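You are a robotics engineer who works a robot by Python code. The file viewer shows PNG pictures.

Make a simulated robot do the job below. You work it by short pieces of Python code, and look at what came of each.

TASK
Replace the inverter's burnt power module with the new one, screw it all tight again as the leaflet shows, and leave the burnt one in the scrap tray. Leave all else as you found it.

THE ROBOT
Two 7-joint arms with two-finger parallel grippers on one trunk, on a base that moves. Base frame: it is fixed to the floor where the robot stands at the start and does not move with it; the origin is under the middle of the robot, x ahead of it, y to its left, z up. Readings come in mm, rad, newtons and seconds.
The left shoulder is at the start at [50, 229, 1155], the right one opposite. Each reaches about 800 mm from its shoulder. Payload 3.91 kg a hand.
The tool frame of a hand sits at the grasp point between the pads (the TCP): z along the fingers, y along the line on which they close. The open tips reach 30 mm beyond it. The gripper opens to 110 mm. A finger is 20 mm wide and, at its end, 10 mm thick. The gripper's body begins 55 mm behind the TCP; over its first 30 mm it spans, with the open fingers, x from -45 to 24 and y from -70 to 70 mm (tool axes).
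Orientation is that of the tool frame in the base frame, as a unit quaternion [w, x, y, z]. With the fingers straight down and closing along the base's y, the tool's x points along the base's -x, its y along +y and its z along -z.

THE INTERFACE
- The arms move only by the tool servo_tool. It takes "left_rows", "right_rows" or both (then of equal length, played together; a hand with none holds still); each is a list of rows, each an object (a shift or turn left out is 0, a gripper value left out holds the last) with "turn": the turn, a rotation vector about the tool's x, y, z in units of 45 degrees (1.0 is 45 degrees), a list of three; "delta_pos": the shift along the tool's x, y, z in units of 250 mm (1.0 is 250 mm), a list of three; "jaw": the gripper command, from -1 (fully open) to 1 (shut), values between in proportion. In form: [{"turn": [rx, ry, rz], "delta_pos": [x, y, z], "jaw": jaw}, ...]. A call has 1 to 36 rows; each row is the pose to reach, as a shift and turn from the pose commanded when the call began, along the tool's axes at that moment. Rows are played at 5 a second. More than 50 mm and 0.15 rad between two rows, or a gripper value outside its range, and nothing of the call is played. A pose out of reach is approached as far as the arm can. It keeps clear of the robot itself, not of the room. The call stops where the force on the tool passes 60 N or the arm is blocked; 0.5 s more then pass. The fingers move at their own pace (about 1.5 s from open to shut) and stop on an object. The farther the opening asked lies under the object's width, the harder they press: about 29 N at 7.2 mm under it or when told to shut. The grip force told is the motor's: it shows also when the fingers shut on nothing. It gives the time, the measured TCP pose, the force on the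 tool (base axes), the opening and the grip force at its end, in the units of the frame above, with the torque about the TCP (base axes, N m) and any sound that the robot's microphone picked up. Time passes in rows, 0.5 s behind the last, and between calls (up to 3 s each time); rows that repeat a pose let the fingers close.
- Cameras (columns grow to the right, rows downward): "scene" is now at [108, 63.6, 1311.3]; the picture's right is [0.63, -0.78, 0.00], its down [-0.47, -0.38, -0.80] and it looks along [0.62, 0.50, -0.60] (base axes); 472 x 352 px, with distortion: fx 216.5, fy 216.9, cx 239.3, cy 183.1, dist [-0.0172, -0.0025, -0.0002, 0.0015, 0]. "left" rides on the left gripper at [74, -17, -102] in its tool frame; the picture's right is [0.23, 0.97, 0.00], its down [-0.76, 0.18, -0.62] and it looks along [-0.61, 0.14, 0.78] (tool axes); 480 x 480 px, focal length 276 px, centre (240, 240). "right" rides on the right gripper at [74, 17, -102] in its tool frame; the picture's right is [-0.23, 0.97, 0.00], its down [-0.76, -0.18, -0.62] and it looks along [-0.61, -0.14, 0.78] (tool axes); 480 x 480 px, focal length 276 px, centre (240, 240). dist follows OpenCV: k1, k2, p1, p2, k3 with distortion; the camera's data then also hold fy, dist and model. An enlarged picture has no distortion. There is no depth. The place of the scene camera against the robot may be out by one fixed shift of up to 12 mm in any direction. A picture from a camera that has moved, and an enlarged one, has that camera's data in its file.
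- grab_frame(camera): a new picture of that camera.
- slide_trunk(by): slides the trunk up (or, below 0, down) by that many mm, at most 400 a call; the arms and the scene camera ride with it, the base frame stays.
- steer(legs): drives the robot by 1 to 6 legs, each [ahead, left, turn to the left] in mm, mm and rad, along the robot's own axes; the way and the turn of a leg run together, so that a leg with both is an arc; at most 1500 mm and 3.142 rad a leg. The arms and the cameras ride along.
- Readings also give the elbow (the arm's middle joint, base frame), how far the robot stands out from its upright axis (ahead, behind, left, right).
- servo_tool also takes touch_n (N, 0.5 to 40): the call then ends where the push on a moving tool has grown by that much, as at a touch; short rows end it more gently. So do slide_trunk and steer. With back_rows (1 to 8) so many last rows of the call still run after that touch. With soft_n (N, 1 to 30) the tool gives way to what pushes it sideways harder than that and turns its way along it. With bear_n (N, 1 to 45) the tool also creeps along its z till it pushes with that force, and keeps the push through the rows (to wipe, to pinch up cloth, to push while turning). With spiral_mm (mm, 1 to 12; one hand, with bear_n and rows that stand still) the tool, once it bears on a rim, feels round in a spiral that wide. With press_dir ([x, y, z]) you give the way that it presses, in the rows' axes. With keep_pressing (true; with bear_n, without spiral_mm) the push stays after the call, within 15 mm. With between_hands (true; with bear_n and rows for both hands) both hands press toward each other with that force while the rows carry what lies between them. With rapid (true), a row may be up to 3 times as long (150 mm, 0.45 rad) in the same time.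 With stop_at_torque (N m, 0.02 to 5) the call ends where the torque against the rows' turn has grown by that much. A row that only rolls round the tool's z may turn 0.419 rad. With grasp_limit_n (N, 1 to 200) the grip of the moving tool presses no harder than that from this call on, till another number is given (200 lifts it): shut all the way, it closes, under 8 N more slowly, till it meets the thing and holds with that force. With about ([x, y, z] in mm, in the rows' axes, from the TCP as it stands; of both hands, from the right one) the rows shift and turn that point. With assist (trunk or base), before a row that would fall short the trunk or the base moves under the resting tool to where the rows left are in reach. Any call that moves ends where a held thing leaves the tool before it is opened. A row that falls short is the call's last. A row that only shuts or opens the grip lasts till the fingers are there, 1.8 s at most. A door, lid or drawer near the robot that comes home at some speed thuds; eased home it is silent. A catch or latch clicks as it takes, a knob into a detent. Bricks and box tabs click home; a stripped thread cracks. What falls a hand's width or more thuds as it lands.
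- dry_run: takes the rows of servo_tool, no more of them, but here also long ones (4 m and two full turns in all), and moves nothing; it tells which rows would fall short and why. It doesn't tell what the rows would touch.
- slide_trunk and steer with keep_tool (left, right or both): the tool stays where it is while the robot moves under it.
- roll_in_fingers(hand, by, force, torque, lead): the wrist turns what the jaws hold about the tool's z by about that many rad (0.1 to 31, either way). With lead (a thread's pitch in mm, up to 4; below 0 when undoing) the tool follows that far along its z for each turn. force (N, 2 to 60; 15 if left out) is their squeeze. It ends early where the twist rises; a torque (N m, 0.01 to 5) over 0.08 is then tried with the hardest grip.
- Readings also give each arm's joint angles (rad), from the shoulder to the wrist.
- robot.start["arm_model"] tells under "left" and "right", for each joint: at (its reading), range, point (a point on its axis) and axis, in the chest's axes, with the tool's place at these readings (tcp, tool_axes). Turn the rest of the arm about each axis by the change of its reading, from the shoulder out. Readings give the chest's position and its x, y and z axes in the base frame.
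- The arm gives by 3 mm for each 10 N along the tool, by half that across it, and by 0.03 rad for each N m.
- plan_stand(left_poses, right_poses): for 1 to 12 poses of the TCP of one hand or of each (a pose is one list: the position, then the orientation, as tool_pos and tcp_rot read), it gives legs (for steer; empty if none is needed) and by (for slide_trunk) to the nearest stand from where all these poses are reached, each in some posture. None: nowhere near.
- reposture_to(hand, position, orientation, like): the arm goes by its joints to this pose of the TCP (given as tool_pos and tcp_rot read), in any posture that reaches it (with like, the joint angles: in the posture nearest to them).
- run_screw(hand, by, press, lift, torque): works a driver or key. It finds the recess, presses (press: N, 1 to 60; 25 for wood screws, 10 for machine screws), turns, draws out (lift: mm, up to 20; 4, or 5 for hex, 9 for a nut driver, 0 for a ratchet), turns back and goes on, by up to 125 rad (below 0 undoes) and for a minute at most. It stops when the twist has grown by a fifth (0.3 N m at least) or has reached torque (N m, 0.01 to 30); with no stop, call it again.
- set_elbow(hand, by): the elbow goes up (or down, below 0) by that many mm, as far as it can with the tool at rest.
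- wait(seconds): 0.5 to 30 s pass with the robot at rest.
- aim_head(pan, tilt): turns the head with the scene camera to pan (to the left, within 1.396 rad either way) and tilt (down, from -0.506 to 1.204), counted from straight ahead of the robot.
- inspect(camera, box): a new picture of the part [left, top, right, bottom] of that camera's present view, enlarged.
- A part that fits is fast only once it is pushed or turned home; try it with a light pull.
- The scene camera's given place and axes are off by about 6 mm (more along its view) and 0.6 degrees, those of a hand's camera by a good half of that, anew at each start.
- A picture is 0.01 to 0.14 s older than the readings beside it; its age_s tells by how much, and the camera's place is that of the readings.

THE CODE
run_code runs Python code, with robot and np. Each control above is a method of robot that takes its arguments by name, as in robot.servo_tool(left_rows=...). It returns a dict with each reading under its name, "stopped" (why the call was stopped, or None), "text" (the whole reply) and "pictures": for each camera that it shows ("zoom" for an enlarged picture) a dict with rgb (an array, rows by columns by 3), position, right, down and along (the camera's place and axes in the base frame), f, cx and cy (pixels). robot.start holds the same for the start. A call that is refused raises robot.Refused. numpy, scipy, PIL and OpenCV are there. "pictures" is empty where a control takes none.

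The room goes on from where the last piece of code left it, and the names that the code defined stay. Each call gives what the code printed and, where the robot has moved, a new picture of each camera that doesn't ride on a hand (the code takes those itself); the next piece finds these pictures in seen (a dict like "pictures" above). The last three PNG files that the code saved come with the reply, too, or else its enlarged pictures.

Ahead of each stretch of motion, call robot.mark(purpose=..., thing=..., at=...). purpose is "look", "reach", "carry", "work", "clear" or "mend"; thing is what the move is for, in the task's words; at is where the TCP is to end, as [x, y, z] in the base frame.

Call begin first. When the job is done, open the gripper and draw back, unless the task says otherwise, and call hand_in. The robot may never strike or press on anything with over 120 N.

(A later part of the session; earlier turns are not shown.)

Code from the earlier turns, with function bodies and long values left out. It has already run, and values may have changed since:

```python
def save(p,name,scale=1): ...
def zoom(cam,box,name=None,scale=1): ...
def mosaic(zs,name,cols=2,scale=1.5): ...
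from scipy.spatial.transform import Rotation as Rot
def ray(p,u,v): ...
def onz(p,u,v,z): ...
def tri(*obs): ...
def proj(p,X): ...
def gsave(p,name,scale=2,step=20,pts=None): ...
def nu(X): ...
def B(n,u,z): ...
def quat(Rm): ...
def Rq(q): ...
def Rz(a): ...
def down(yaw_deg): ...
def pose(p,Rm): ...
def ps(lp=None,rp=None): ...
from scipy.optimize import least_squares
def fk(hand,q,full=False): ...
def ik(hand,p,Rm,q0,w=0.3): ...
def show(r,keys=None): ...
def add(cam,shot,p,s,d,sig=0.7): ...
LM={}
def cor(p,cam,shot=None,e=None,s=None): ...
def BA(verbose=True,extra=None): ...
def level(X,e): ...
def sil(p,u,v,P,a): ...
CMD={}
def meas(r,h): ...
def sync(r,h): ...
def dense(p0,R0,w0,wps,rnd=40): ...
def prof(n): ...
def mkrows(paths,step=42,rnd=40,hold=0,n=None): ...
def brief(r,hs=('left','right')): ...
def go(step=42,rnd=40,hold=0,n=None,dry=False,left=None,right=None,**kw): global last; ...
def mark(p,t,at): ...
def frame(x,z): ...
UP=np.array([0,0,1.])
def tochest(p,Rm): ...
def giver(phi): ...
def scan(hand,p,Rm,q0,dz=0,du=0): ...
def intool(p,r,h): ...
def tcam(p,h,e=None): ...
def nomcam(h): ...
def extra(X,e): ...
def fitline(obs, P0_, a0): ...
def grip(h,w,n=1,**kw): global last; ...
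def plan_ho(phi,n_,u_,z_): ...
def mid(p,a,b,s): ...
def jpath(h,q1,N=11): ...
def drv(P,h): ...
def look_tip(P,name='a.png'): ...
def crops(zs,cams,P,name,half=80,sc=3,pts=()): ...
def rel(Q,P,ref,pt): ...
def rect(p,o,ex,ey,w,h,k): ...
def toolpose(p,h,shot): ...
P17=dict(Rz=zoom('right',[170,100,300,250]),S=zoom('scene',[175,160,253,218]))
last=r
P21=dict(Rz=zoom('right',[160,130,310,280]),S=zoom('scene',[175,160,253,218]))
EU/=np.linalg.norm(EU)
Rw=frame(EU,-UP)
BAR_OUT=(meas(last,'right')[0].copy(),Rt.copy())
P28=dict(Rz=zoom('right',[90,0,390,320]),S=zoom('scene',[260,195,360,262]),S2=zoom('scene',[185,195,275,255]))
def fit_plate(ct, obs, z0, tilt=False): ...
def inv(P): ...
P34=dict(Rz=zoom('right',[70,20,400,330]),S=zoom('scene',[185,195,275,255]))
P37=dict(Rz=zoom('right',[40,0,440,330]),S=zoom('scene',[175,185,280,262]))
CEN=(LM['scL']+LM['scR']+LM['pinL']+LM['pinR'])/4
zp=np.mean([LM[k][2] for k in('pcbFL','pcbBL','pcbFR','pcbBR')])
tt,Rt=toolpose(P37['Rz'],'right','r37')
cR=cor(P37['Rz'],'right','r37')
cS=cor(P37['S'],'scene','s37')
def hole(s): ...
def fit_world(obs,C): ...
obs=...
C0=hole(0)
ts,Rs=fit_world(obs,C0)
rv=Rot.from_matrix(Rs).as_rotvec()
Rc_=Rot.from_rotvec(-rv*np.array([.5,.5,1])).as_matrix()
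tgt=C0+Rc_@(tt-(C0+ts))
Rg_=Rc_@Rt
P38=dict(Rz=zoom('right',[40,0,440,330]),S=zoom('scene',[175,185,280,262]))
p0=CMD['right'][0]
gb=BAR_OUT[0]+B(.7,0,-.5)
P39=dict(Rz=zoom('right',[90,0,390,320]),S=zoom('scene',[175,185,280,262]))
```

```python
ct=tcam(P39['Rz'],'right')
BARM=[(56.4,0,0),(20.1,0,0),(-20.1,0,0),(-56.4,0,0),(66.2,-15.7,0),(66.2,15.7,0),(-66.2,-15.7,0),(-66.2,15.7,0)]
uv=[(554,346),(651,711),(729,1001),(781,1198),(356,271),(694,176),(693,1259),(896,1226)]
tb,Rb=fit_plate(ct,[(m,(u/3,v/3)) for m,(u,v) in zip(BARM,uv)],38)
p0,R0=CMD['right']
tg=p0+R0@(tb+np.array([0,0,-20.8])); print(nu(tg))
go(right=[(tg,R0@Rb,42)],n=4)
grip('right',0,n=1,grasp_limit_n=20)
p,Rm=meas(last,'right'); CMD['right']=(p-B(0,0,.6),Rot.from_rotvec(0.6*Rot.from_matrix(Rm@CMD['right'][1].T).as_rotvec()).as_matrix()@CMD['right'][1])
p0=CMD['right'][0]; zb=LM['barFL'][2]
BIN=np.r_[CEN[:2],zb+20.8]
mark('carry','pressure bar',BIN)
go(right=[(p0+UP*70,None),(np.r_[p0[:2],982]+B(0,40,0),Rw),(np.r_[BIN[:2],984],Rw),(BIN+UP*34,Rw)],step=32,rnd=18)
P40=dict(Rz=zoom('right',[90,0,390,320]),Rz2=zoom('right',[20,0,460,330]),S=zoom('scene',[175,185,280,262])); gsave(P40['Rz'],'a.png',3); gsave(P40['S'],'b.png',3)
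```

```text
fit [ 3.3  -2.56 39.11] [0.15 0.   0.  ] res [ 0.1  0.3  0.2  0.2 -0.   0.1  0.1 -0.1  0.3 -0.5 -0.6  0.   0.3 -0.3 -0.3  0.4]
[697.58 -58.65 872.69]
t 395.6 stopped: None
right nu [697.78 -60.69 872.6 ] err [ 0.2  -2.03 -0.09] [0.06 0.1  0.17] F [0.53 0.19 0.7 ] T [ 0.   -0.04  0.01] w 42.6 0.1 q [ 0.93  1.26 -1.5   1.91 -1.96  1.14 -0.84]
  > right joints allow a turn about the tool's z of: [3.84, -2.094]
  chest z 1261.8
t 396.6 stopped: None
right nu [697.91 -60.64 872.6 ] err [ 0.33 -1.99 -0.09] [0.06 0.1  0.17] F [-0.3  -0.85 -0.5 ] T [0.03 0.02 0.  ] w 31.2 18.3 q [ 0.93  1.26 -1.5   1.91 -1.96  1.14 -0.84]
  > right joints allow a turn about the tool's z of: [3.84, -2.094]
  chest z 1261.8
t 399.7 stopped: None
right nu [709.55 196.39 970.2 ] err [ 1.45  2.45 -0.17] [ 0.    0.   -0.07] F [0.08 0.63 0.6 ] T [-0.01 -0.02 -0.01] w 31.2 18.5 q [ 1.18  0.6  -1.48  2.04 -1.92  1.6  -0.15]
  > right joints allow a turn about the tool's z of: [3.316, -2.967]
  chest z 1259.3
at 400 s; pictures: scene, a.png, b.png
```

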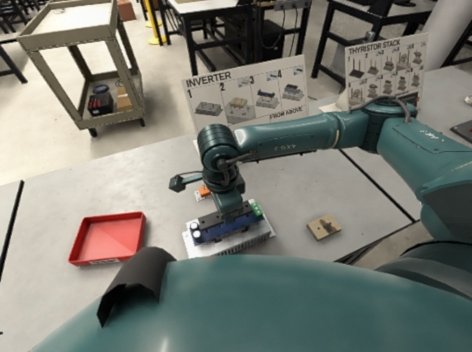

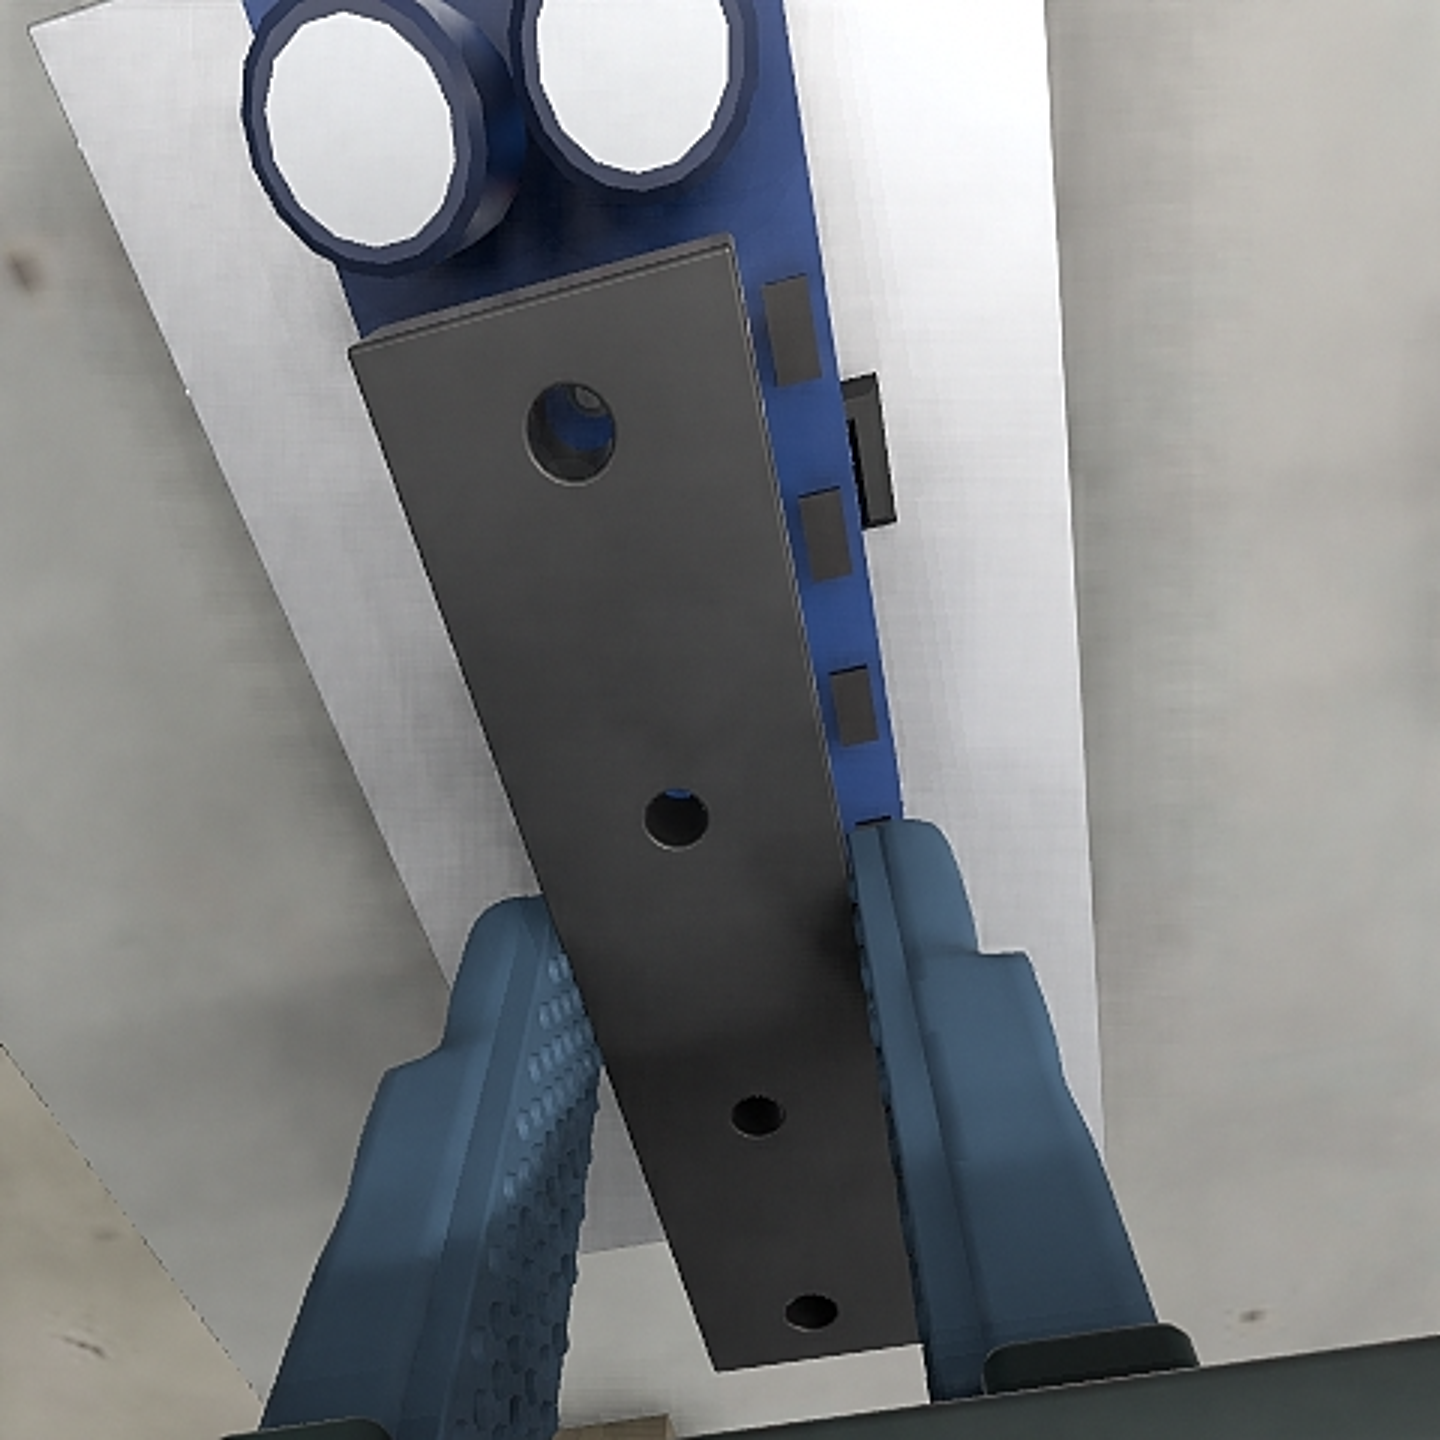

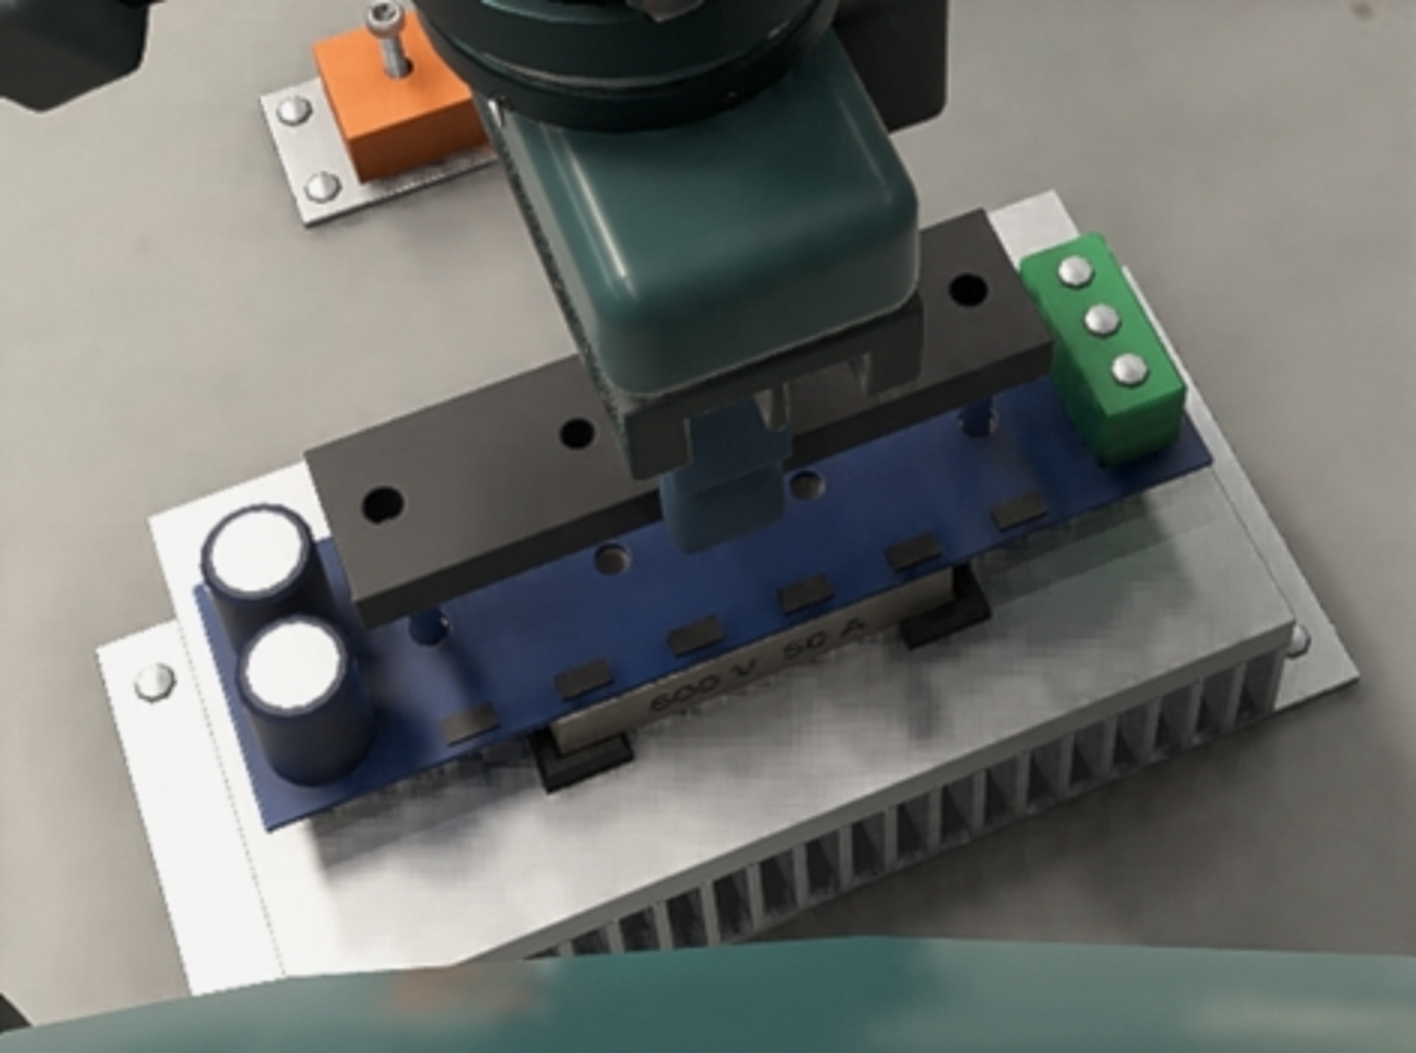

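```python
add('scene','s34',P34['S'],3,dict(pinL=(333,586),pinR=(982,342),hsBL=(18,499),hsBR=(1072,116),hsFR=(1352,617),plFL=(201,155)))
add('scene','s39',P39['S'],3,dict(pinL=(421,599),pinR=(977,389),hsBL=(151,524),hsBR=(1053,197),hsFR=(1293,627),baFR=(1358,683),baBL=(100,655),plFL=(308,231),plFR=(707,92)))
add('scene','s40',P40['S'],3,dict(hsBL=(148,519),hsBR=(1054,191),hsFR=(1294,621),baFR=(1360,678),baBL=(97,651),plFL=(305,224)))
add('right','r40',P40['Rz'],3,dict(hsFL=(28,29),brBL=(876,372),brBL2=(896,520),sp1=(20,272)))
names,sds=BA(extra=extra,verbose=True)
CEN=(LM['scL']+LM['scR']+LM['pinL']+LM['pinR'])/4; zh=np.mean([LM[k][2] for k in('hsFR','hsBR','hsFL','hsBL')]); zb=np.mean([LM[k][2] for k in('barFR','barBR','barFL','barBL')])
EU=LM['pinL']-LM['pinR']; EU[2]=0; EU/=np.linalg.norm(EU)
c=cor(P28['S2'],'scene','s28'); print('threads',inv(onz(c,564/3,601/3,zh)),inv(onz(c,785/3,516/3,zh)))
c=cor(P34['S'],'scene','s34'); print('module',inv(onz(c,554/3,554/3,zh+16)),inv(onz(c,779/3,467/3,zh+16)))
c=cor(P39['S'],'scene','s39'); print('board',inv(onz(c,613/3,565/3,zp)),inv(onz(c,807/3,491/3,zp)),inv(onz(c,1074/3,278/3,LM['gB'][2])),inv(LM['gB']),inv(onz(c,270/3,831/3,zp)),inv(LM['pcbFL']))
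print(inv(LM['scL']),inv(LM['scR']),inv(LM['pinL']),inv(LM['pinR']))
tt,Rt=toolpose(P40['Rz'],'right','r40'); print('tcp',nu(tt),np.degrees(nu(Rt[:,2])),np.degrees(nu(Rt[:,0])[0]))
ct=tcam(P40['Rz'],'right')
uv=[(571,433),(676,819),(758,1115),(811,1312),(349,353),(730,247),(716,1371)]
tb,Rb=fit_plate(ct,[(m,(u/3,v/3)) for m,(u,v) in zip(BARM,uv)],21)
print('bar holes by hand cam',[inv(tt+Rt@(tb+Rb@np.array(m))) for m in BARM[:4]])
cS=cor(P40['S'],'scene','s40'); z_=(tt+Rt@tb)[2]
print('by scene',[inv(onz(cS,u/3,v/3,z_)) for u,v in((382,504),(577,433),(968,289))])
z=zoom('scene',[195,205,273,250]); gsave(z,'a.png',3)
```

```text
rms 0.41379223301149737 outliers []
scene [ -4.82  -0.73 -16.53] [-0.01 -0.26  0.61] sd [0.88 0.97 1.07]
left [-1.57  0.46  3.11] [-0.17  0.13 -0.11] sd [0.39 0.69 0.8 ]
right [ 0.39 -4.21  5.23] [ 0.35  0.02 -0.32] sd [0.19 0.61 0.71]
threads [ 0.41 20.11  0.  ] [  0.41 -20.03   0.  ]
module [ 0.39 20.41 16.  ] [  0.61 -19.56  16.  ]
board [ 0.35 19.66 18.34] [  0.38 -20.41  18.34] [ 11.97 -82.27  39.86] [ 11.88 -82.15  39.86] [-24.96  94.41  18.34] [-25.84  94.9   18.13]
[ 0.03 20.08 34.38] [  0.14 -20.03  34.44] [-0.09 56.12 33.48] [ -0.09 -56.18  33.39]
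tcp [709.66 196.19 970.35] [  0.08   0.17 -57.29] 1.5815271296409974
fit [-1.11 -0.09 20.26] [-0.05  0.    0.  ] res [ 0.1  0.3  0.2  0.2 -0.2  0.2  0.  -0.2  0.3 -0.7 -0.6  0.2  0.2  0.1]
bar holes by hand cam [array([ 1.63, 57.55, 65.02]), array([ 1.5 , 21.25, 64.91]), array([  1.35, -18.95,  64.78]), array([  1.21, -55.25,  64.67])]
by scene [array([ 2.52, 57.72, 64.85]), array([ 2.35, 21.59, 64.85]), array([  2.33, -54.71,  64.85])]
at 400 s; pictures: a.png
```

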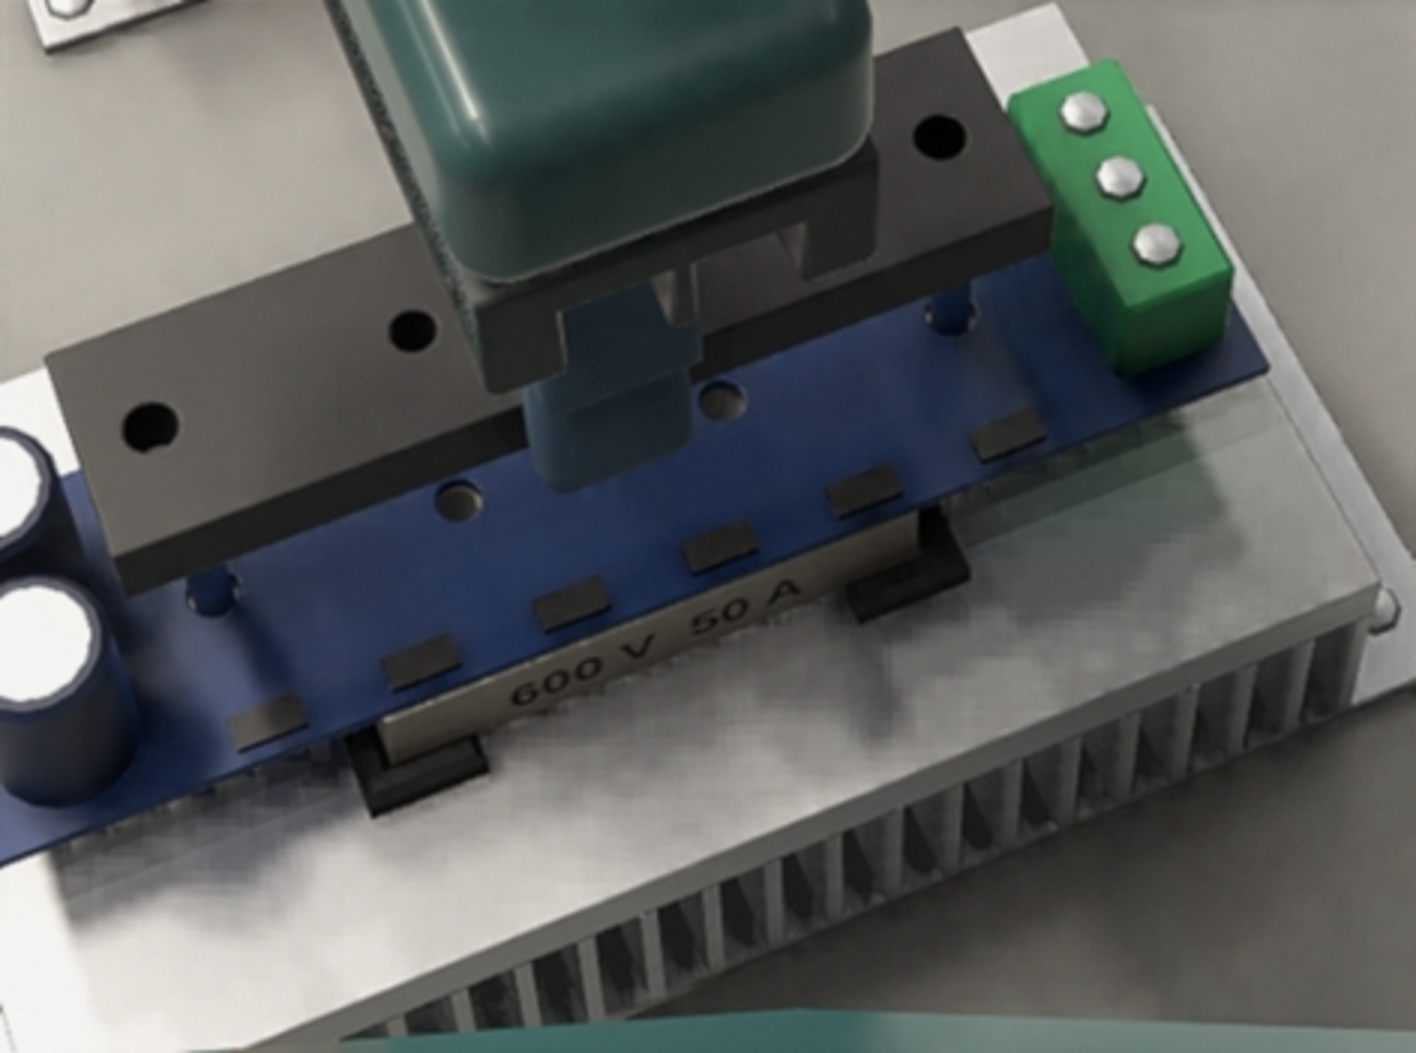

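```python
CMD['right']=(tt.copy(),Rt.copy())
EN=np.cross(EU,UP)
Rin=Rw@Rb.T; Rin=Rot.from_rotvec(UP*np.radians(0.17)).as_matrix()@Rt
BIN=tt-EN*1.65-EU*1.25-UP*(64.85-(zb-zh))
go(right=[(BIN+UP*24,Rin),(BIN-UP*3.5,Rin)],n=12,rnd=0,touch_n=5)
print(nu(BIN))
P41=dict(Rz=zoom('right',[90,0,390,320]),S=zoom('scene',[175,185,280,262])); gsave(P41['Rz'],'a.png',3); gsave(P41['S'],'b.png',3)
```

```text
t 402.8 stopped: stopped in row 12 (right hand): the force on the tool changed by as much as was asked; the commanded pose now lies on the row's line, as far along as the tool got
right nu [708.37 193.96 936.7 ] err [ 0.4  -1.01  4.31] [-0.06  0.19  0.1 ] F [0.  0.  0.3] T [0.08 0.02 0.  ] w 31.2 19.0 q [ 1.12  0.61 -1.52  2.   -1.99  1.54 -0.17]
  > right joints allow a turn about the tool's z of: [3.491, -2.967]
  > stopped in row 12 (right hand): the force on the tool changed by as much as was asked; the commanded pose now lies on the row's line, as far along as the tool got
  chest z 1259.3
[707.98 194.98 935.89]
at 403 s; pictures: scene, a.png, b.png
```

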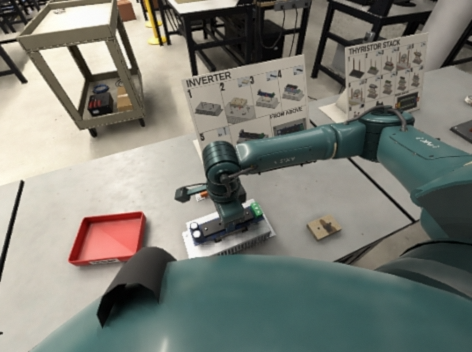

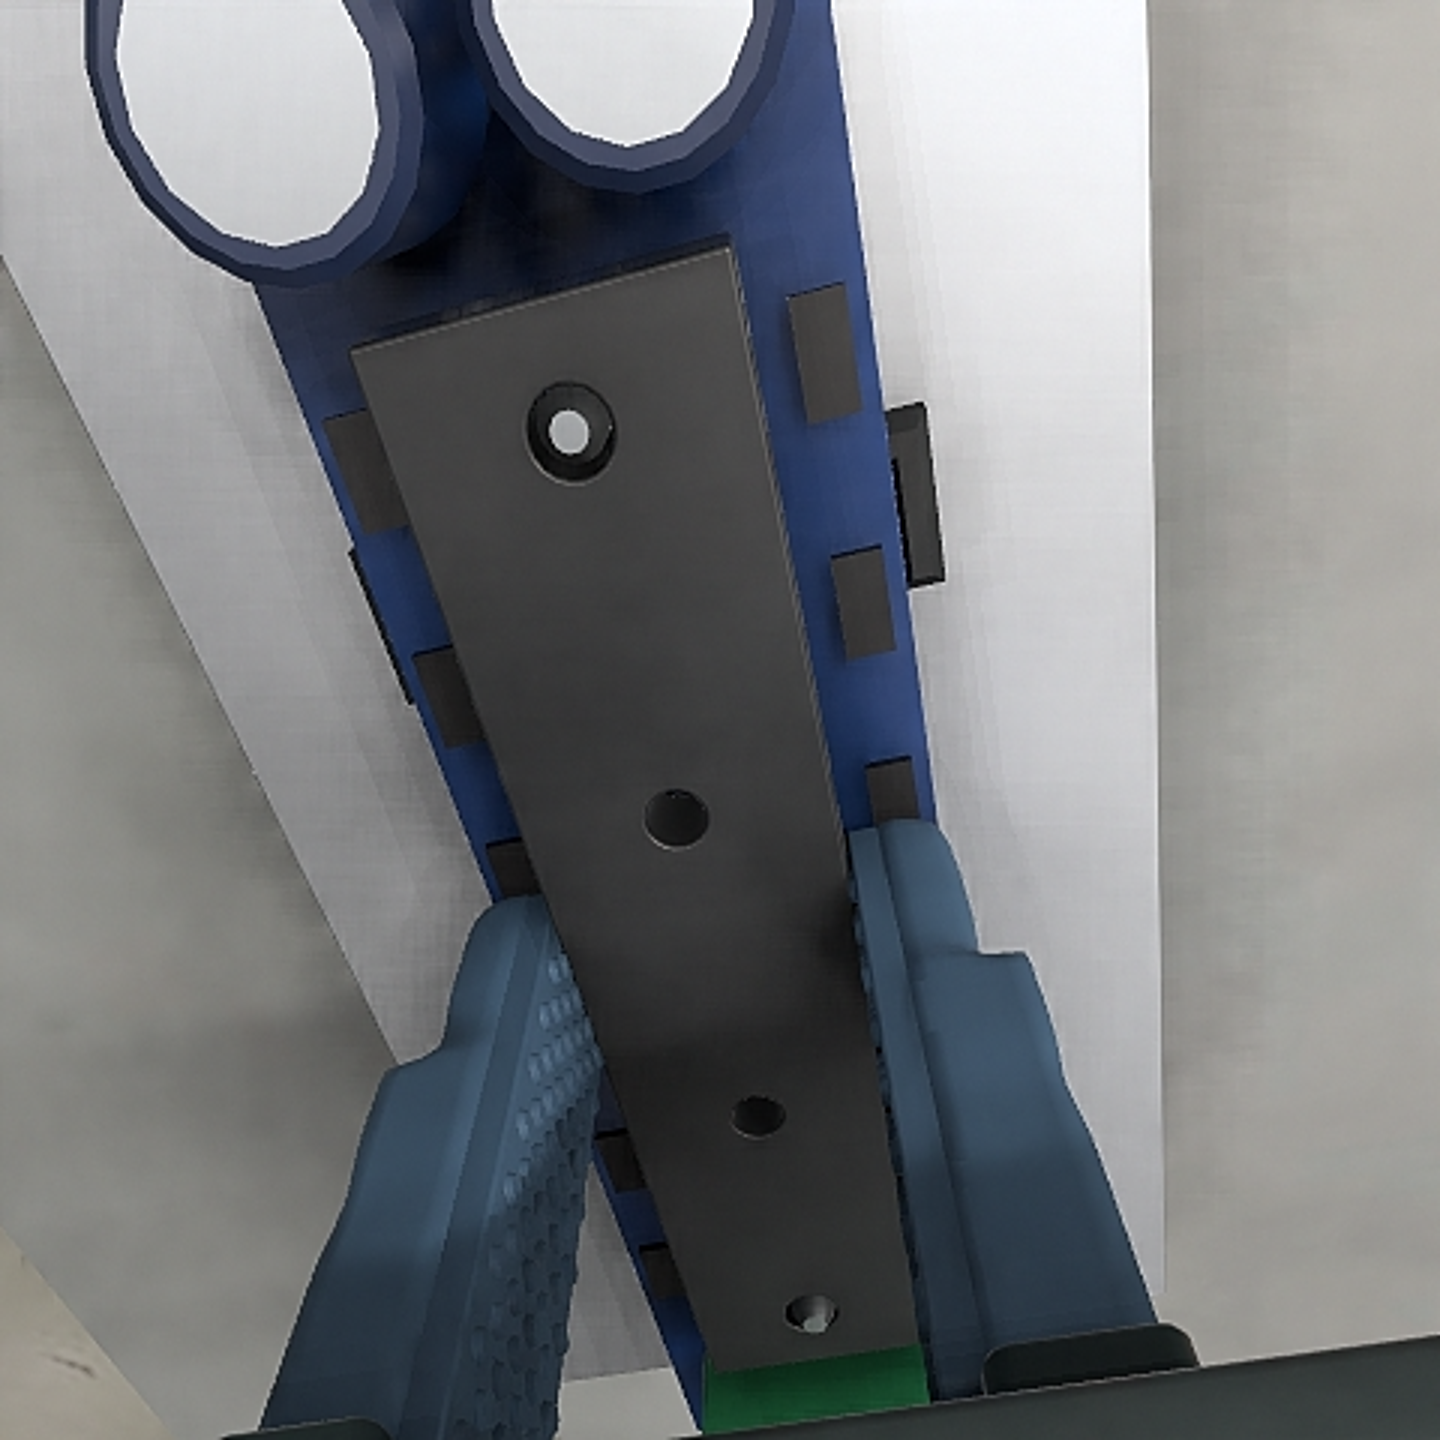

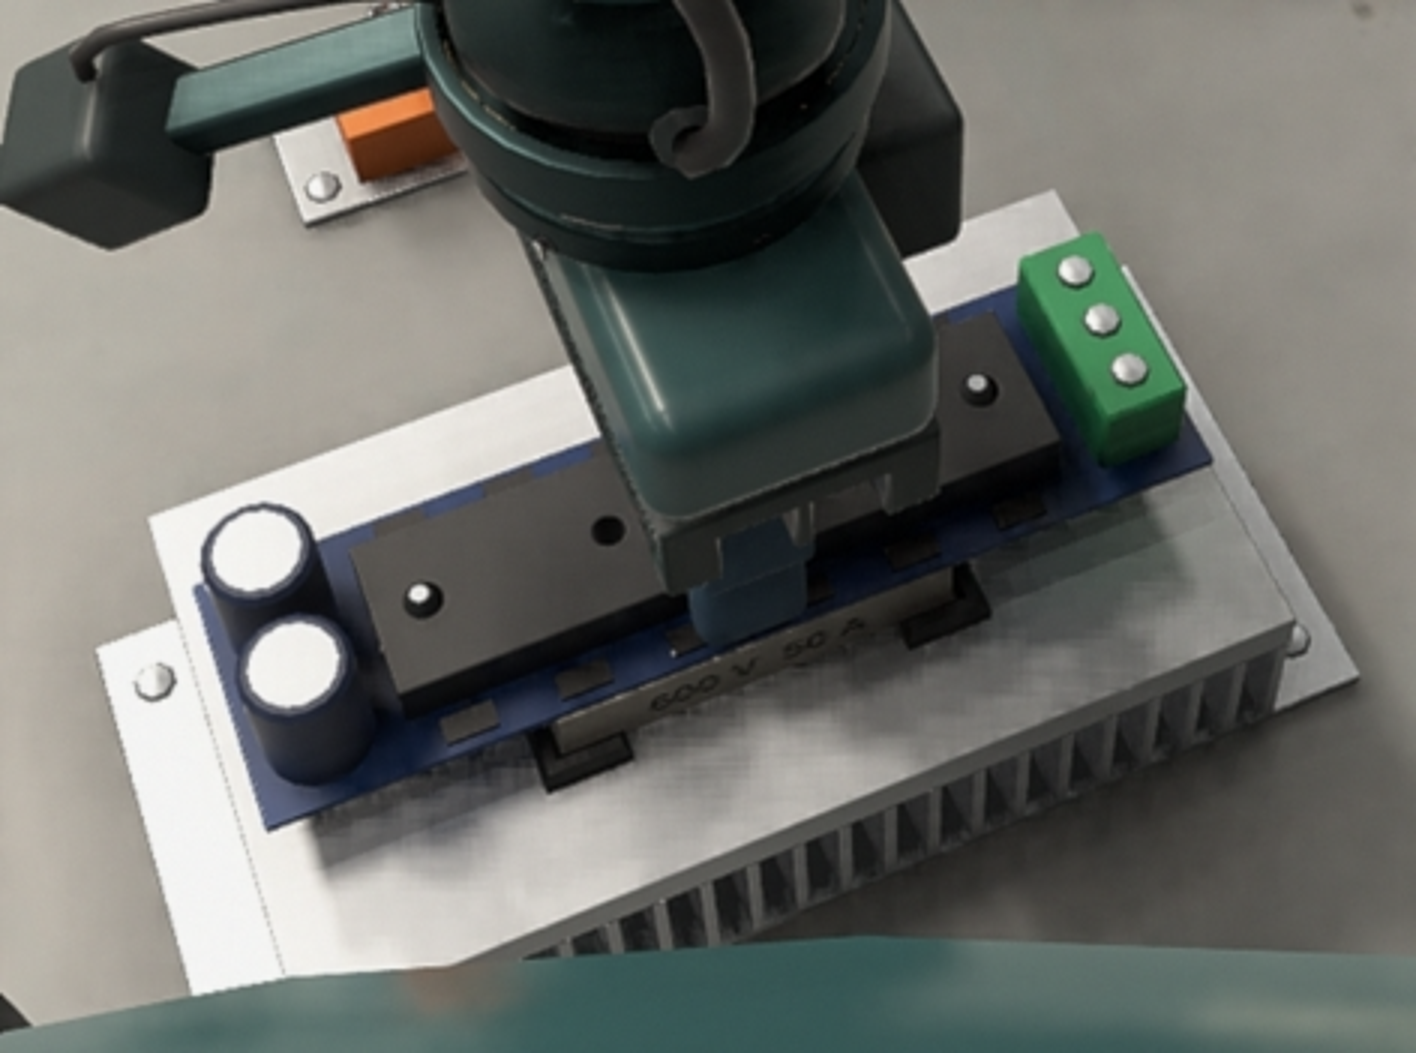

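```python
mark('clear','pressure bar',CMD['right'][0]+UP*35)
grip('right',42)
CMD['right']=(CMD['right'][0]-UP*0.7,Rin); p0=CMD['right'][0]
preS=np.r_[LM['hL'][:2],882+28+10]
mark('reach','left screw',np.r_[LM['hL'][:2],906])
go(right=[(p0+UP*35,Rw,42),(B(830,206,965),Rw,22),(preS+UP*15,Rw,19),(preS,Rw,19)],step=36,rnd=22)
P42=dict(Rz=zoom('right',[150,90,330,290]),S=zoom('scene',[175,160,253,218])); gsave(P42['Rz'],'a.png',3); gsave(P42['S'],'b.png',3)
```

```text
t 403.4 stopped: None
right nu [707.75 193.82 936.2 ] err [-0.62 -0.14 -0.5 ] [0. 0. 0.] F [ 0.45 -0.44  0.7 ] T [-0.03  0.    0.  ] w 42.5 0.0 q [ 1.12  0.61 -1.52  2.   -1.99  1.54 -0.17]
  > right joints allow a turn about the tool's z of: [3.491, -2.967]
  chest z 1259.3
t 405.3 stopped: None
right nu [867.03 207.52 921.7 ] err [-1.51 -0.98  1.7 ] [-0.1   0.06  0.34] F [1.16 0.55 0.4 ] T [0.06 0.05 0.  ] w 19.1 0.0 q [ 1.2   0.33 -1.47  1.28 -1.9   1.45 -0.63]
  > right joints allow a turn about the tool's z of: [4.014, -2.269]
  chest z 1259.3
at 405 s; pictures: scene, a.png, b.png
```

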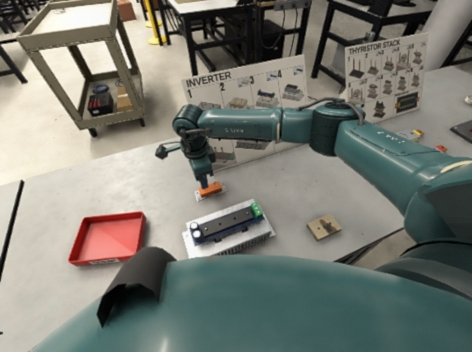

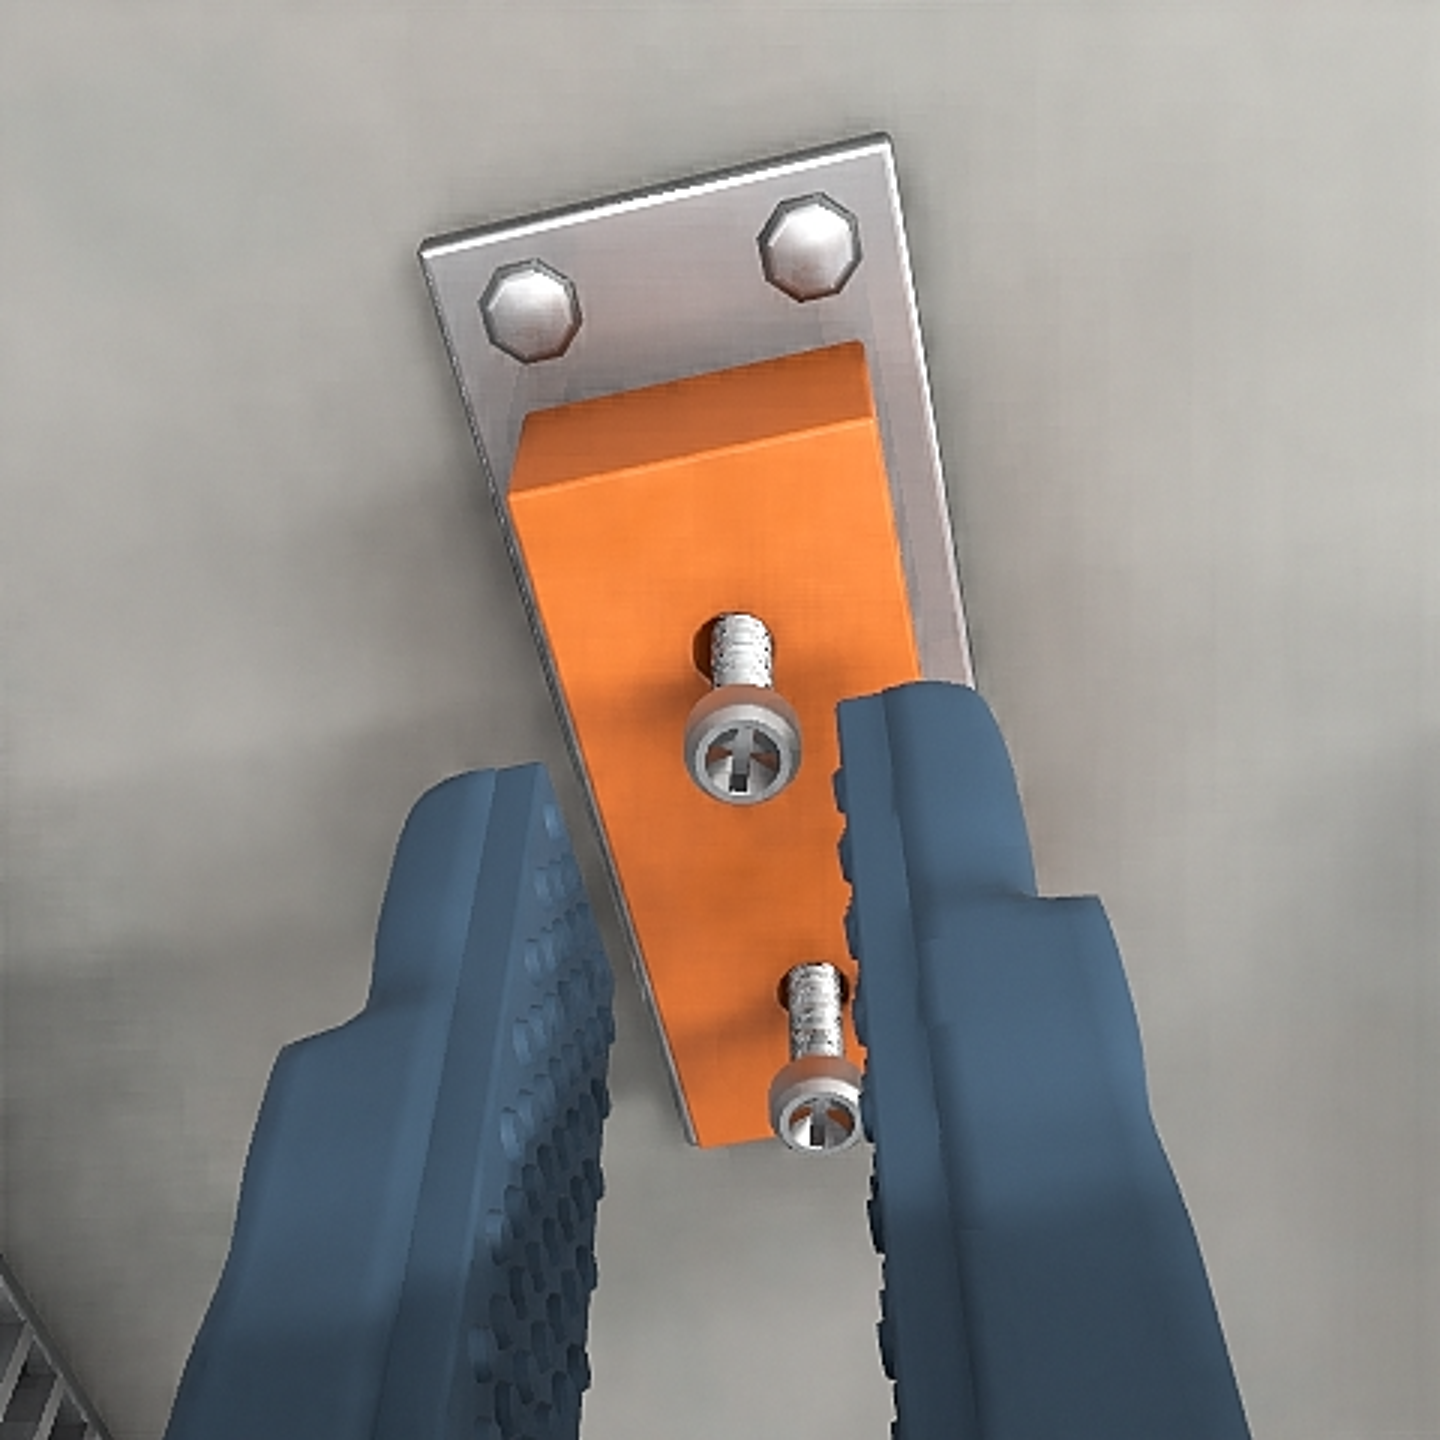

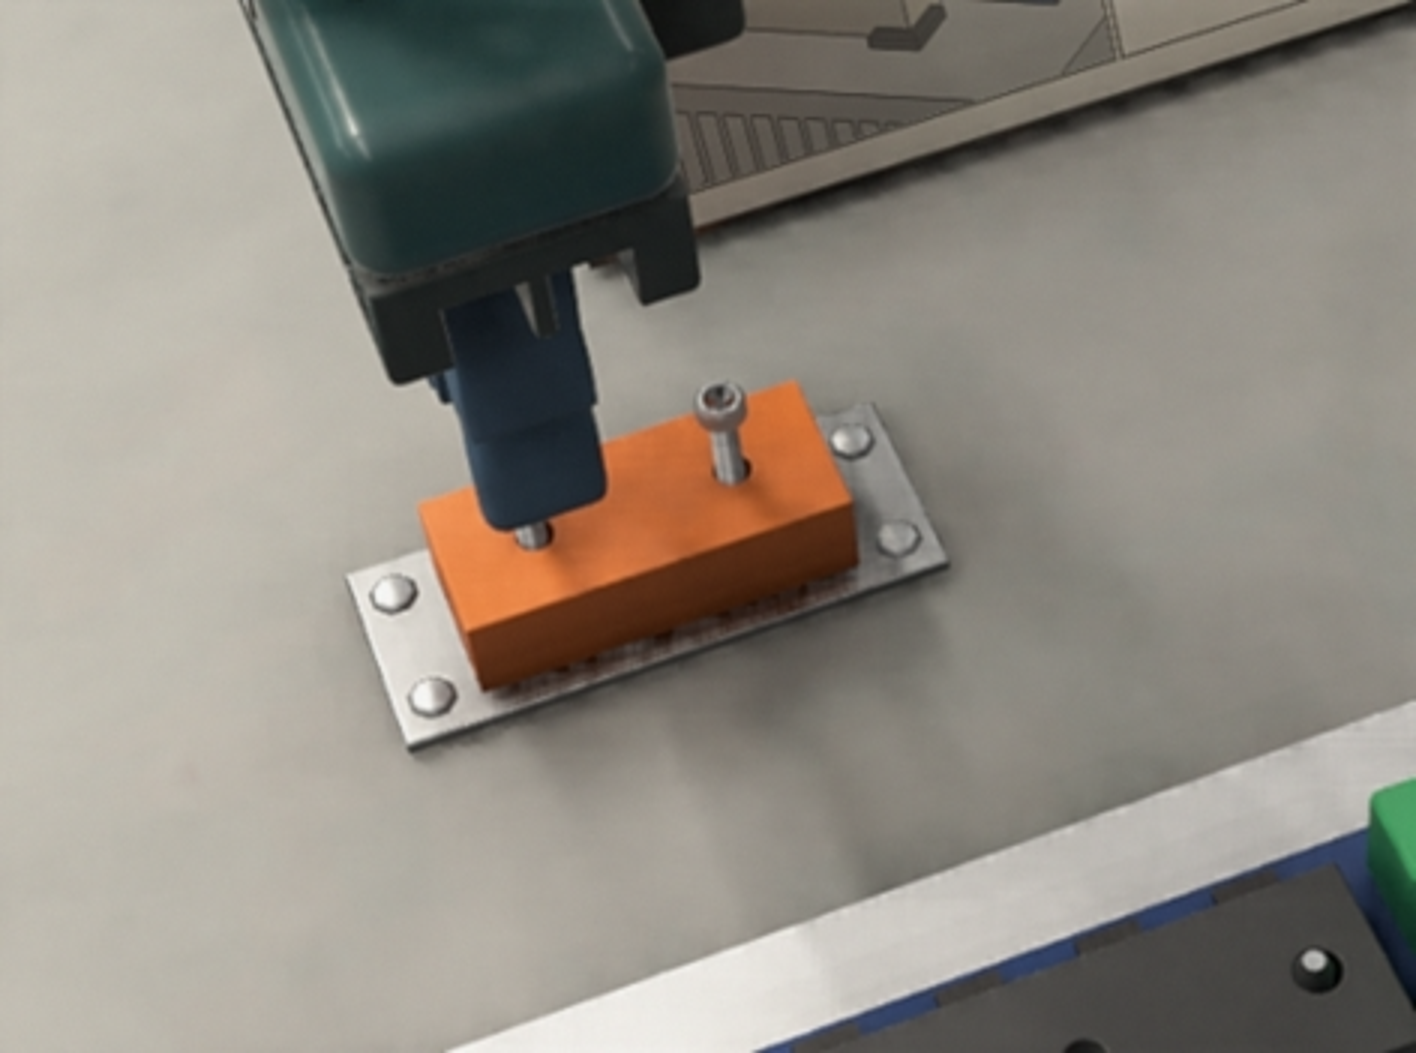

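```python
add('right','r42',P42['Rz'],3,dict(hL=(734,650),hR=(813,991),plFL=(420,255),plBL=(890,145),bkFL=(511,496),bkBL=(876,418),bkFR=(699,1147),hdL=(741,760),hdR=(817,1121)),0.8)
add('scene','s42',P42['S'],3,dict(hL=(534,535),hR=(731,469),plFL=(408,746),plFR=(948,562),plBL=(346,578),bkFL=(468,630),bkBL=(419,506),bkFR=(854,502),hdR=(719,397),pinR=(1315,961)))
add('scene','s39',P39['S'],3,dict(hdL=(385,19),bkFL=(352,142),bkBL=(316,50),bkFR=(636,49)))
add('scene','s17',P17['S'],3,dict(bkFL=(471,641),bkBL=(422,516),bkFR=(855,512)))
add('right','r21',P21['Rz'],2.5,dict(hL=(627,349),bkFL=(389,187),bkBL=(773,100)))
names,sds=BA(extra=extra,verbose=True)
for n in('hdL','hL','hdR','hR'): print(n,nu(LM[n]))
tt,Rt=toolpose(P42['Rz'],'right','r42'); print('tcp',nu(tt),np.degrees(nu(Rt[:,2])),'head in tool',Rt.T@(LM['hdL']-tt))
```

```text
rms 0.4167381161559927 outliers []
scene [ -4.81  -0.73 -16.43] [-0.02 -0.26  0.6 ] sd [0.86 0.96 1.06]
left [-1.56  0.51  3.13] [-0.16  0.13 -0.12] sd [0.39 0.69 0.8 ]
right [ 0.41 -4.19  5.24] [ 0.36  0.02 -0.33] sd [0.19 0.61 0.71]
hdL [869.46 209.1  882.97]
hL [868.68 208.47 862.68]
hdR [867.65 172.88 883.  ]
hR [867.8  172.45 862.8 ]
tcp [867.68 208.23 921.66] [ -0.13   0.04 -57.3 ] head in tool [ 0.88  1.85 38.7 ]
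at 405 s; pictures: none, as the robot has not moved
```

```python
CMD['right']=(tt.copy(),Rt.copy())
gS=np.r_[((LM['hdL']+LM['hL'])/2)[:2],LM['hdL'][2]+23.2]
go(right=[(gS,Rw,16)],n=4)
grip('right',0,n=1,grasp_limit_n=15)
P43=dict(Rz=zoom('right',[170,100,300,250]))
CEN=(LM['scL']+LM['scR']+LM['pinL']+LM['pinR'])/4
THL=np.r_[LM['scL'][:2],zb]+EN*0.1; THR=np.r_[LM['scR'][:2],zb]+EN*0.1
mark('carry','left screw',THL+UP*31)
go(right=[(gS+UP*26,None)],step=10)
go(right=[(gS+UP*60+B(-10,0,0),None),(B(790,211,995),None),(THL+UP*(61.5+16),None),(THL+UP*(61.5+5),None)],step=32,rnd=18)
P44=dict(Rz=zoom('right',[170,100,300,250]),Rz2=zoom('right',[100,10,360,310]),S=zoom('scene',[185,195,263,253])); gsave(P44['Rz'],'a.png',2.5); gsave(P44['Rz2'],'b.png',3); gsave(P44['S'],'c.png',3)
```

```text
t 406.5 stopped: None
right nu [869.29 209.2  904.7 ] err [ 0.22  0.42 -1.47] [ 0.    0.   -0.33] F [-0.49  0.13 -0.1 ] T [ 0.02  0.02 -0.01] w 16.1 0.0 q [ 1.18  0.31 -1.48  1.23 -1.91  1.42 -0.63]
  > right joints allow a turn about the tool's z of: [4.014, -2.269]
  chest z 1259.3
t 407.4 stopped: None
right nu [869.34 209.29 904.5 ] err [ 0.27  0.51 -1.67] [ 0.    0.   -0.33] F [ 0.31 -0.04  0.1 ] T [ 0.02 -0.01 -0.01] w 8.1 19.5 q [ 1.18  0.3  -1.48  1.23 -1.91  1.42 -0.63]
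  > right joints allow a turn about the tool's z of: [4.014, -2.269]
  chest z 1259.3
t 408.5 stopped: None
right nu [867.81 209.81 930.7 ] err [-1.26  1.03 -1.47] [ 0.    0.   -0.23] F [-0.31 -0.18  0.5 ] T [-0.03 -0.01  0.  ] w 8.0 19.4 q [ 1.22  0.32 -1.46  1.28 -1.89  1.47 -0.61]
  > right joints allow a turn about the tool's z of: [4.014, -2.443]
  chest z 1259.3
t 410.8 stopped: None
right nu [708.27 214.8  978.1 ] err [-0.38  0.72 -4.03] [ 0.    0.   -0.33] F [-0.05  0.13 -0.8 ] T [ 0.03 -0.01  0.01] w 8.0 19.4 q [ 1.2   0.54 -1.47  2.02 -1.9   1.62 -0.11]
  > right joints allow a turn about the tool's z of: [3.316, -2.967]
  chest z 1259.3
at 411 s; pictures: scene, a.png, b.png, c.png
```

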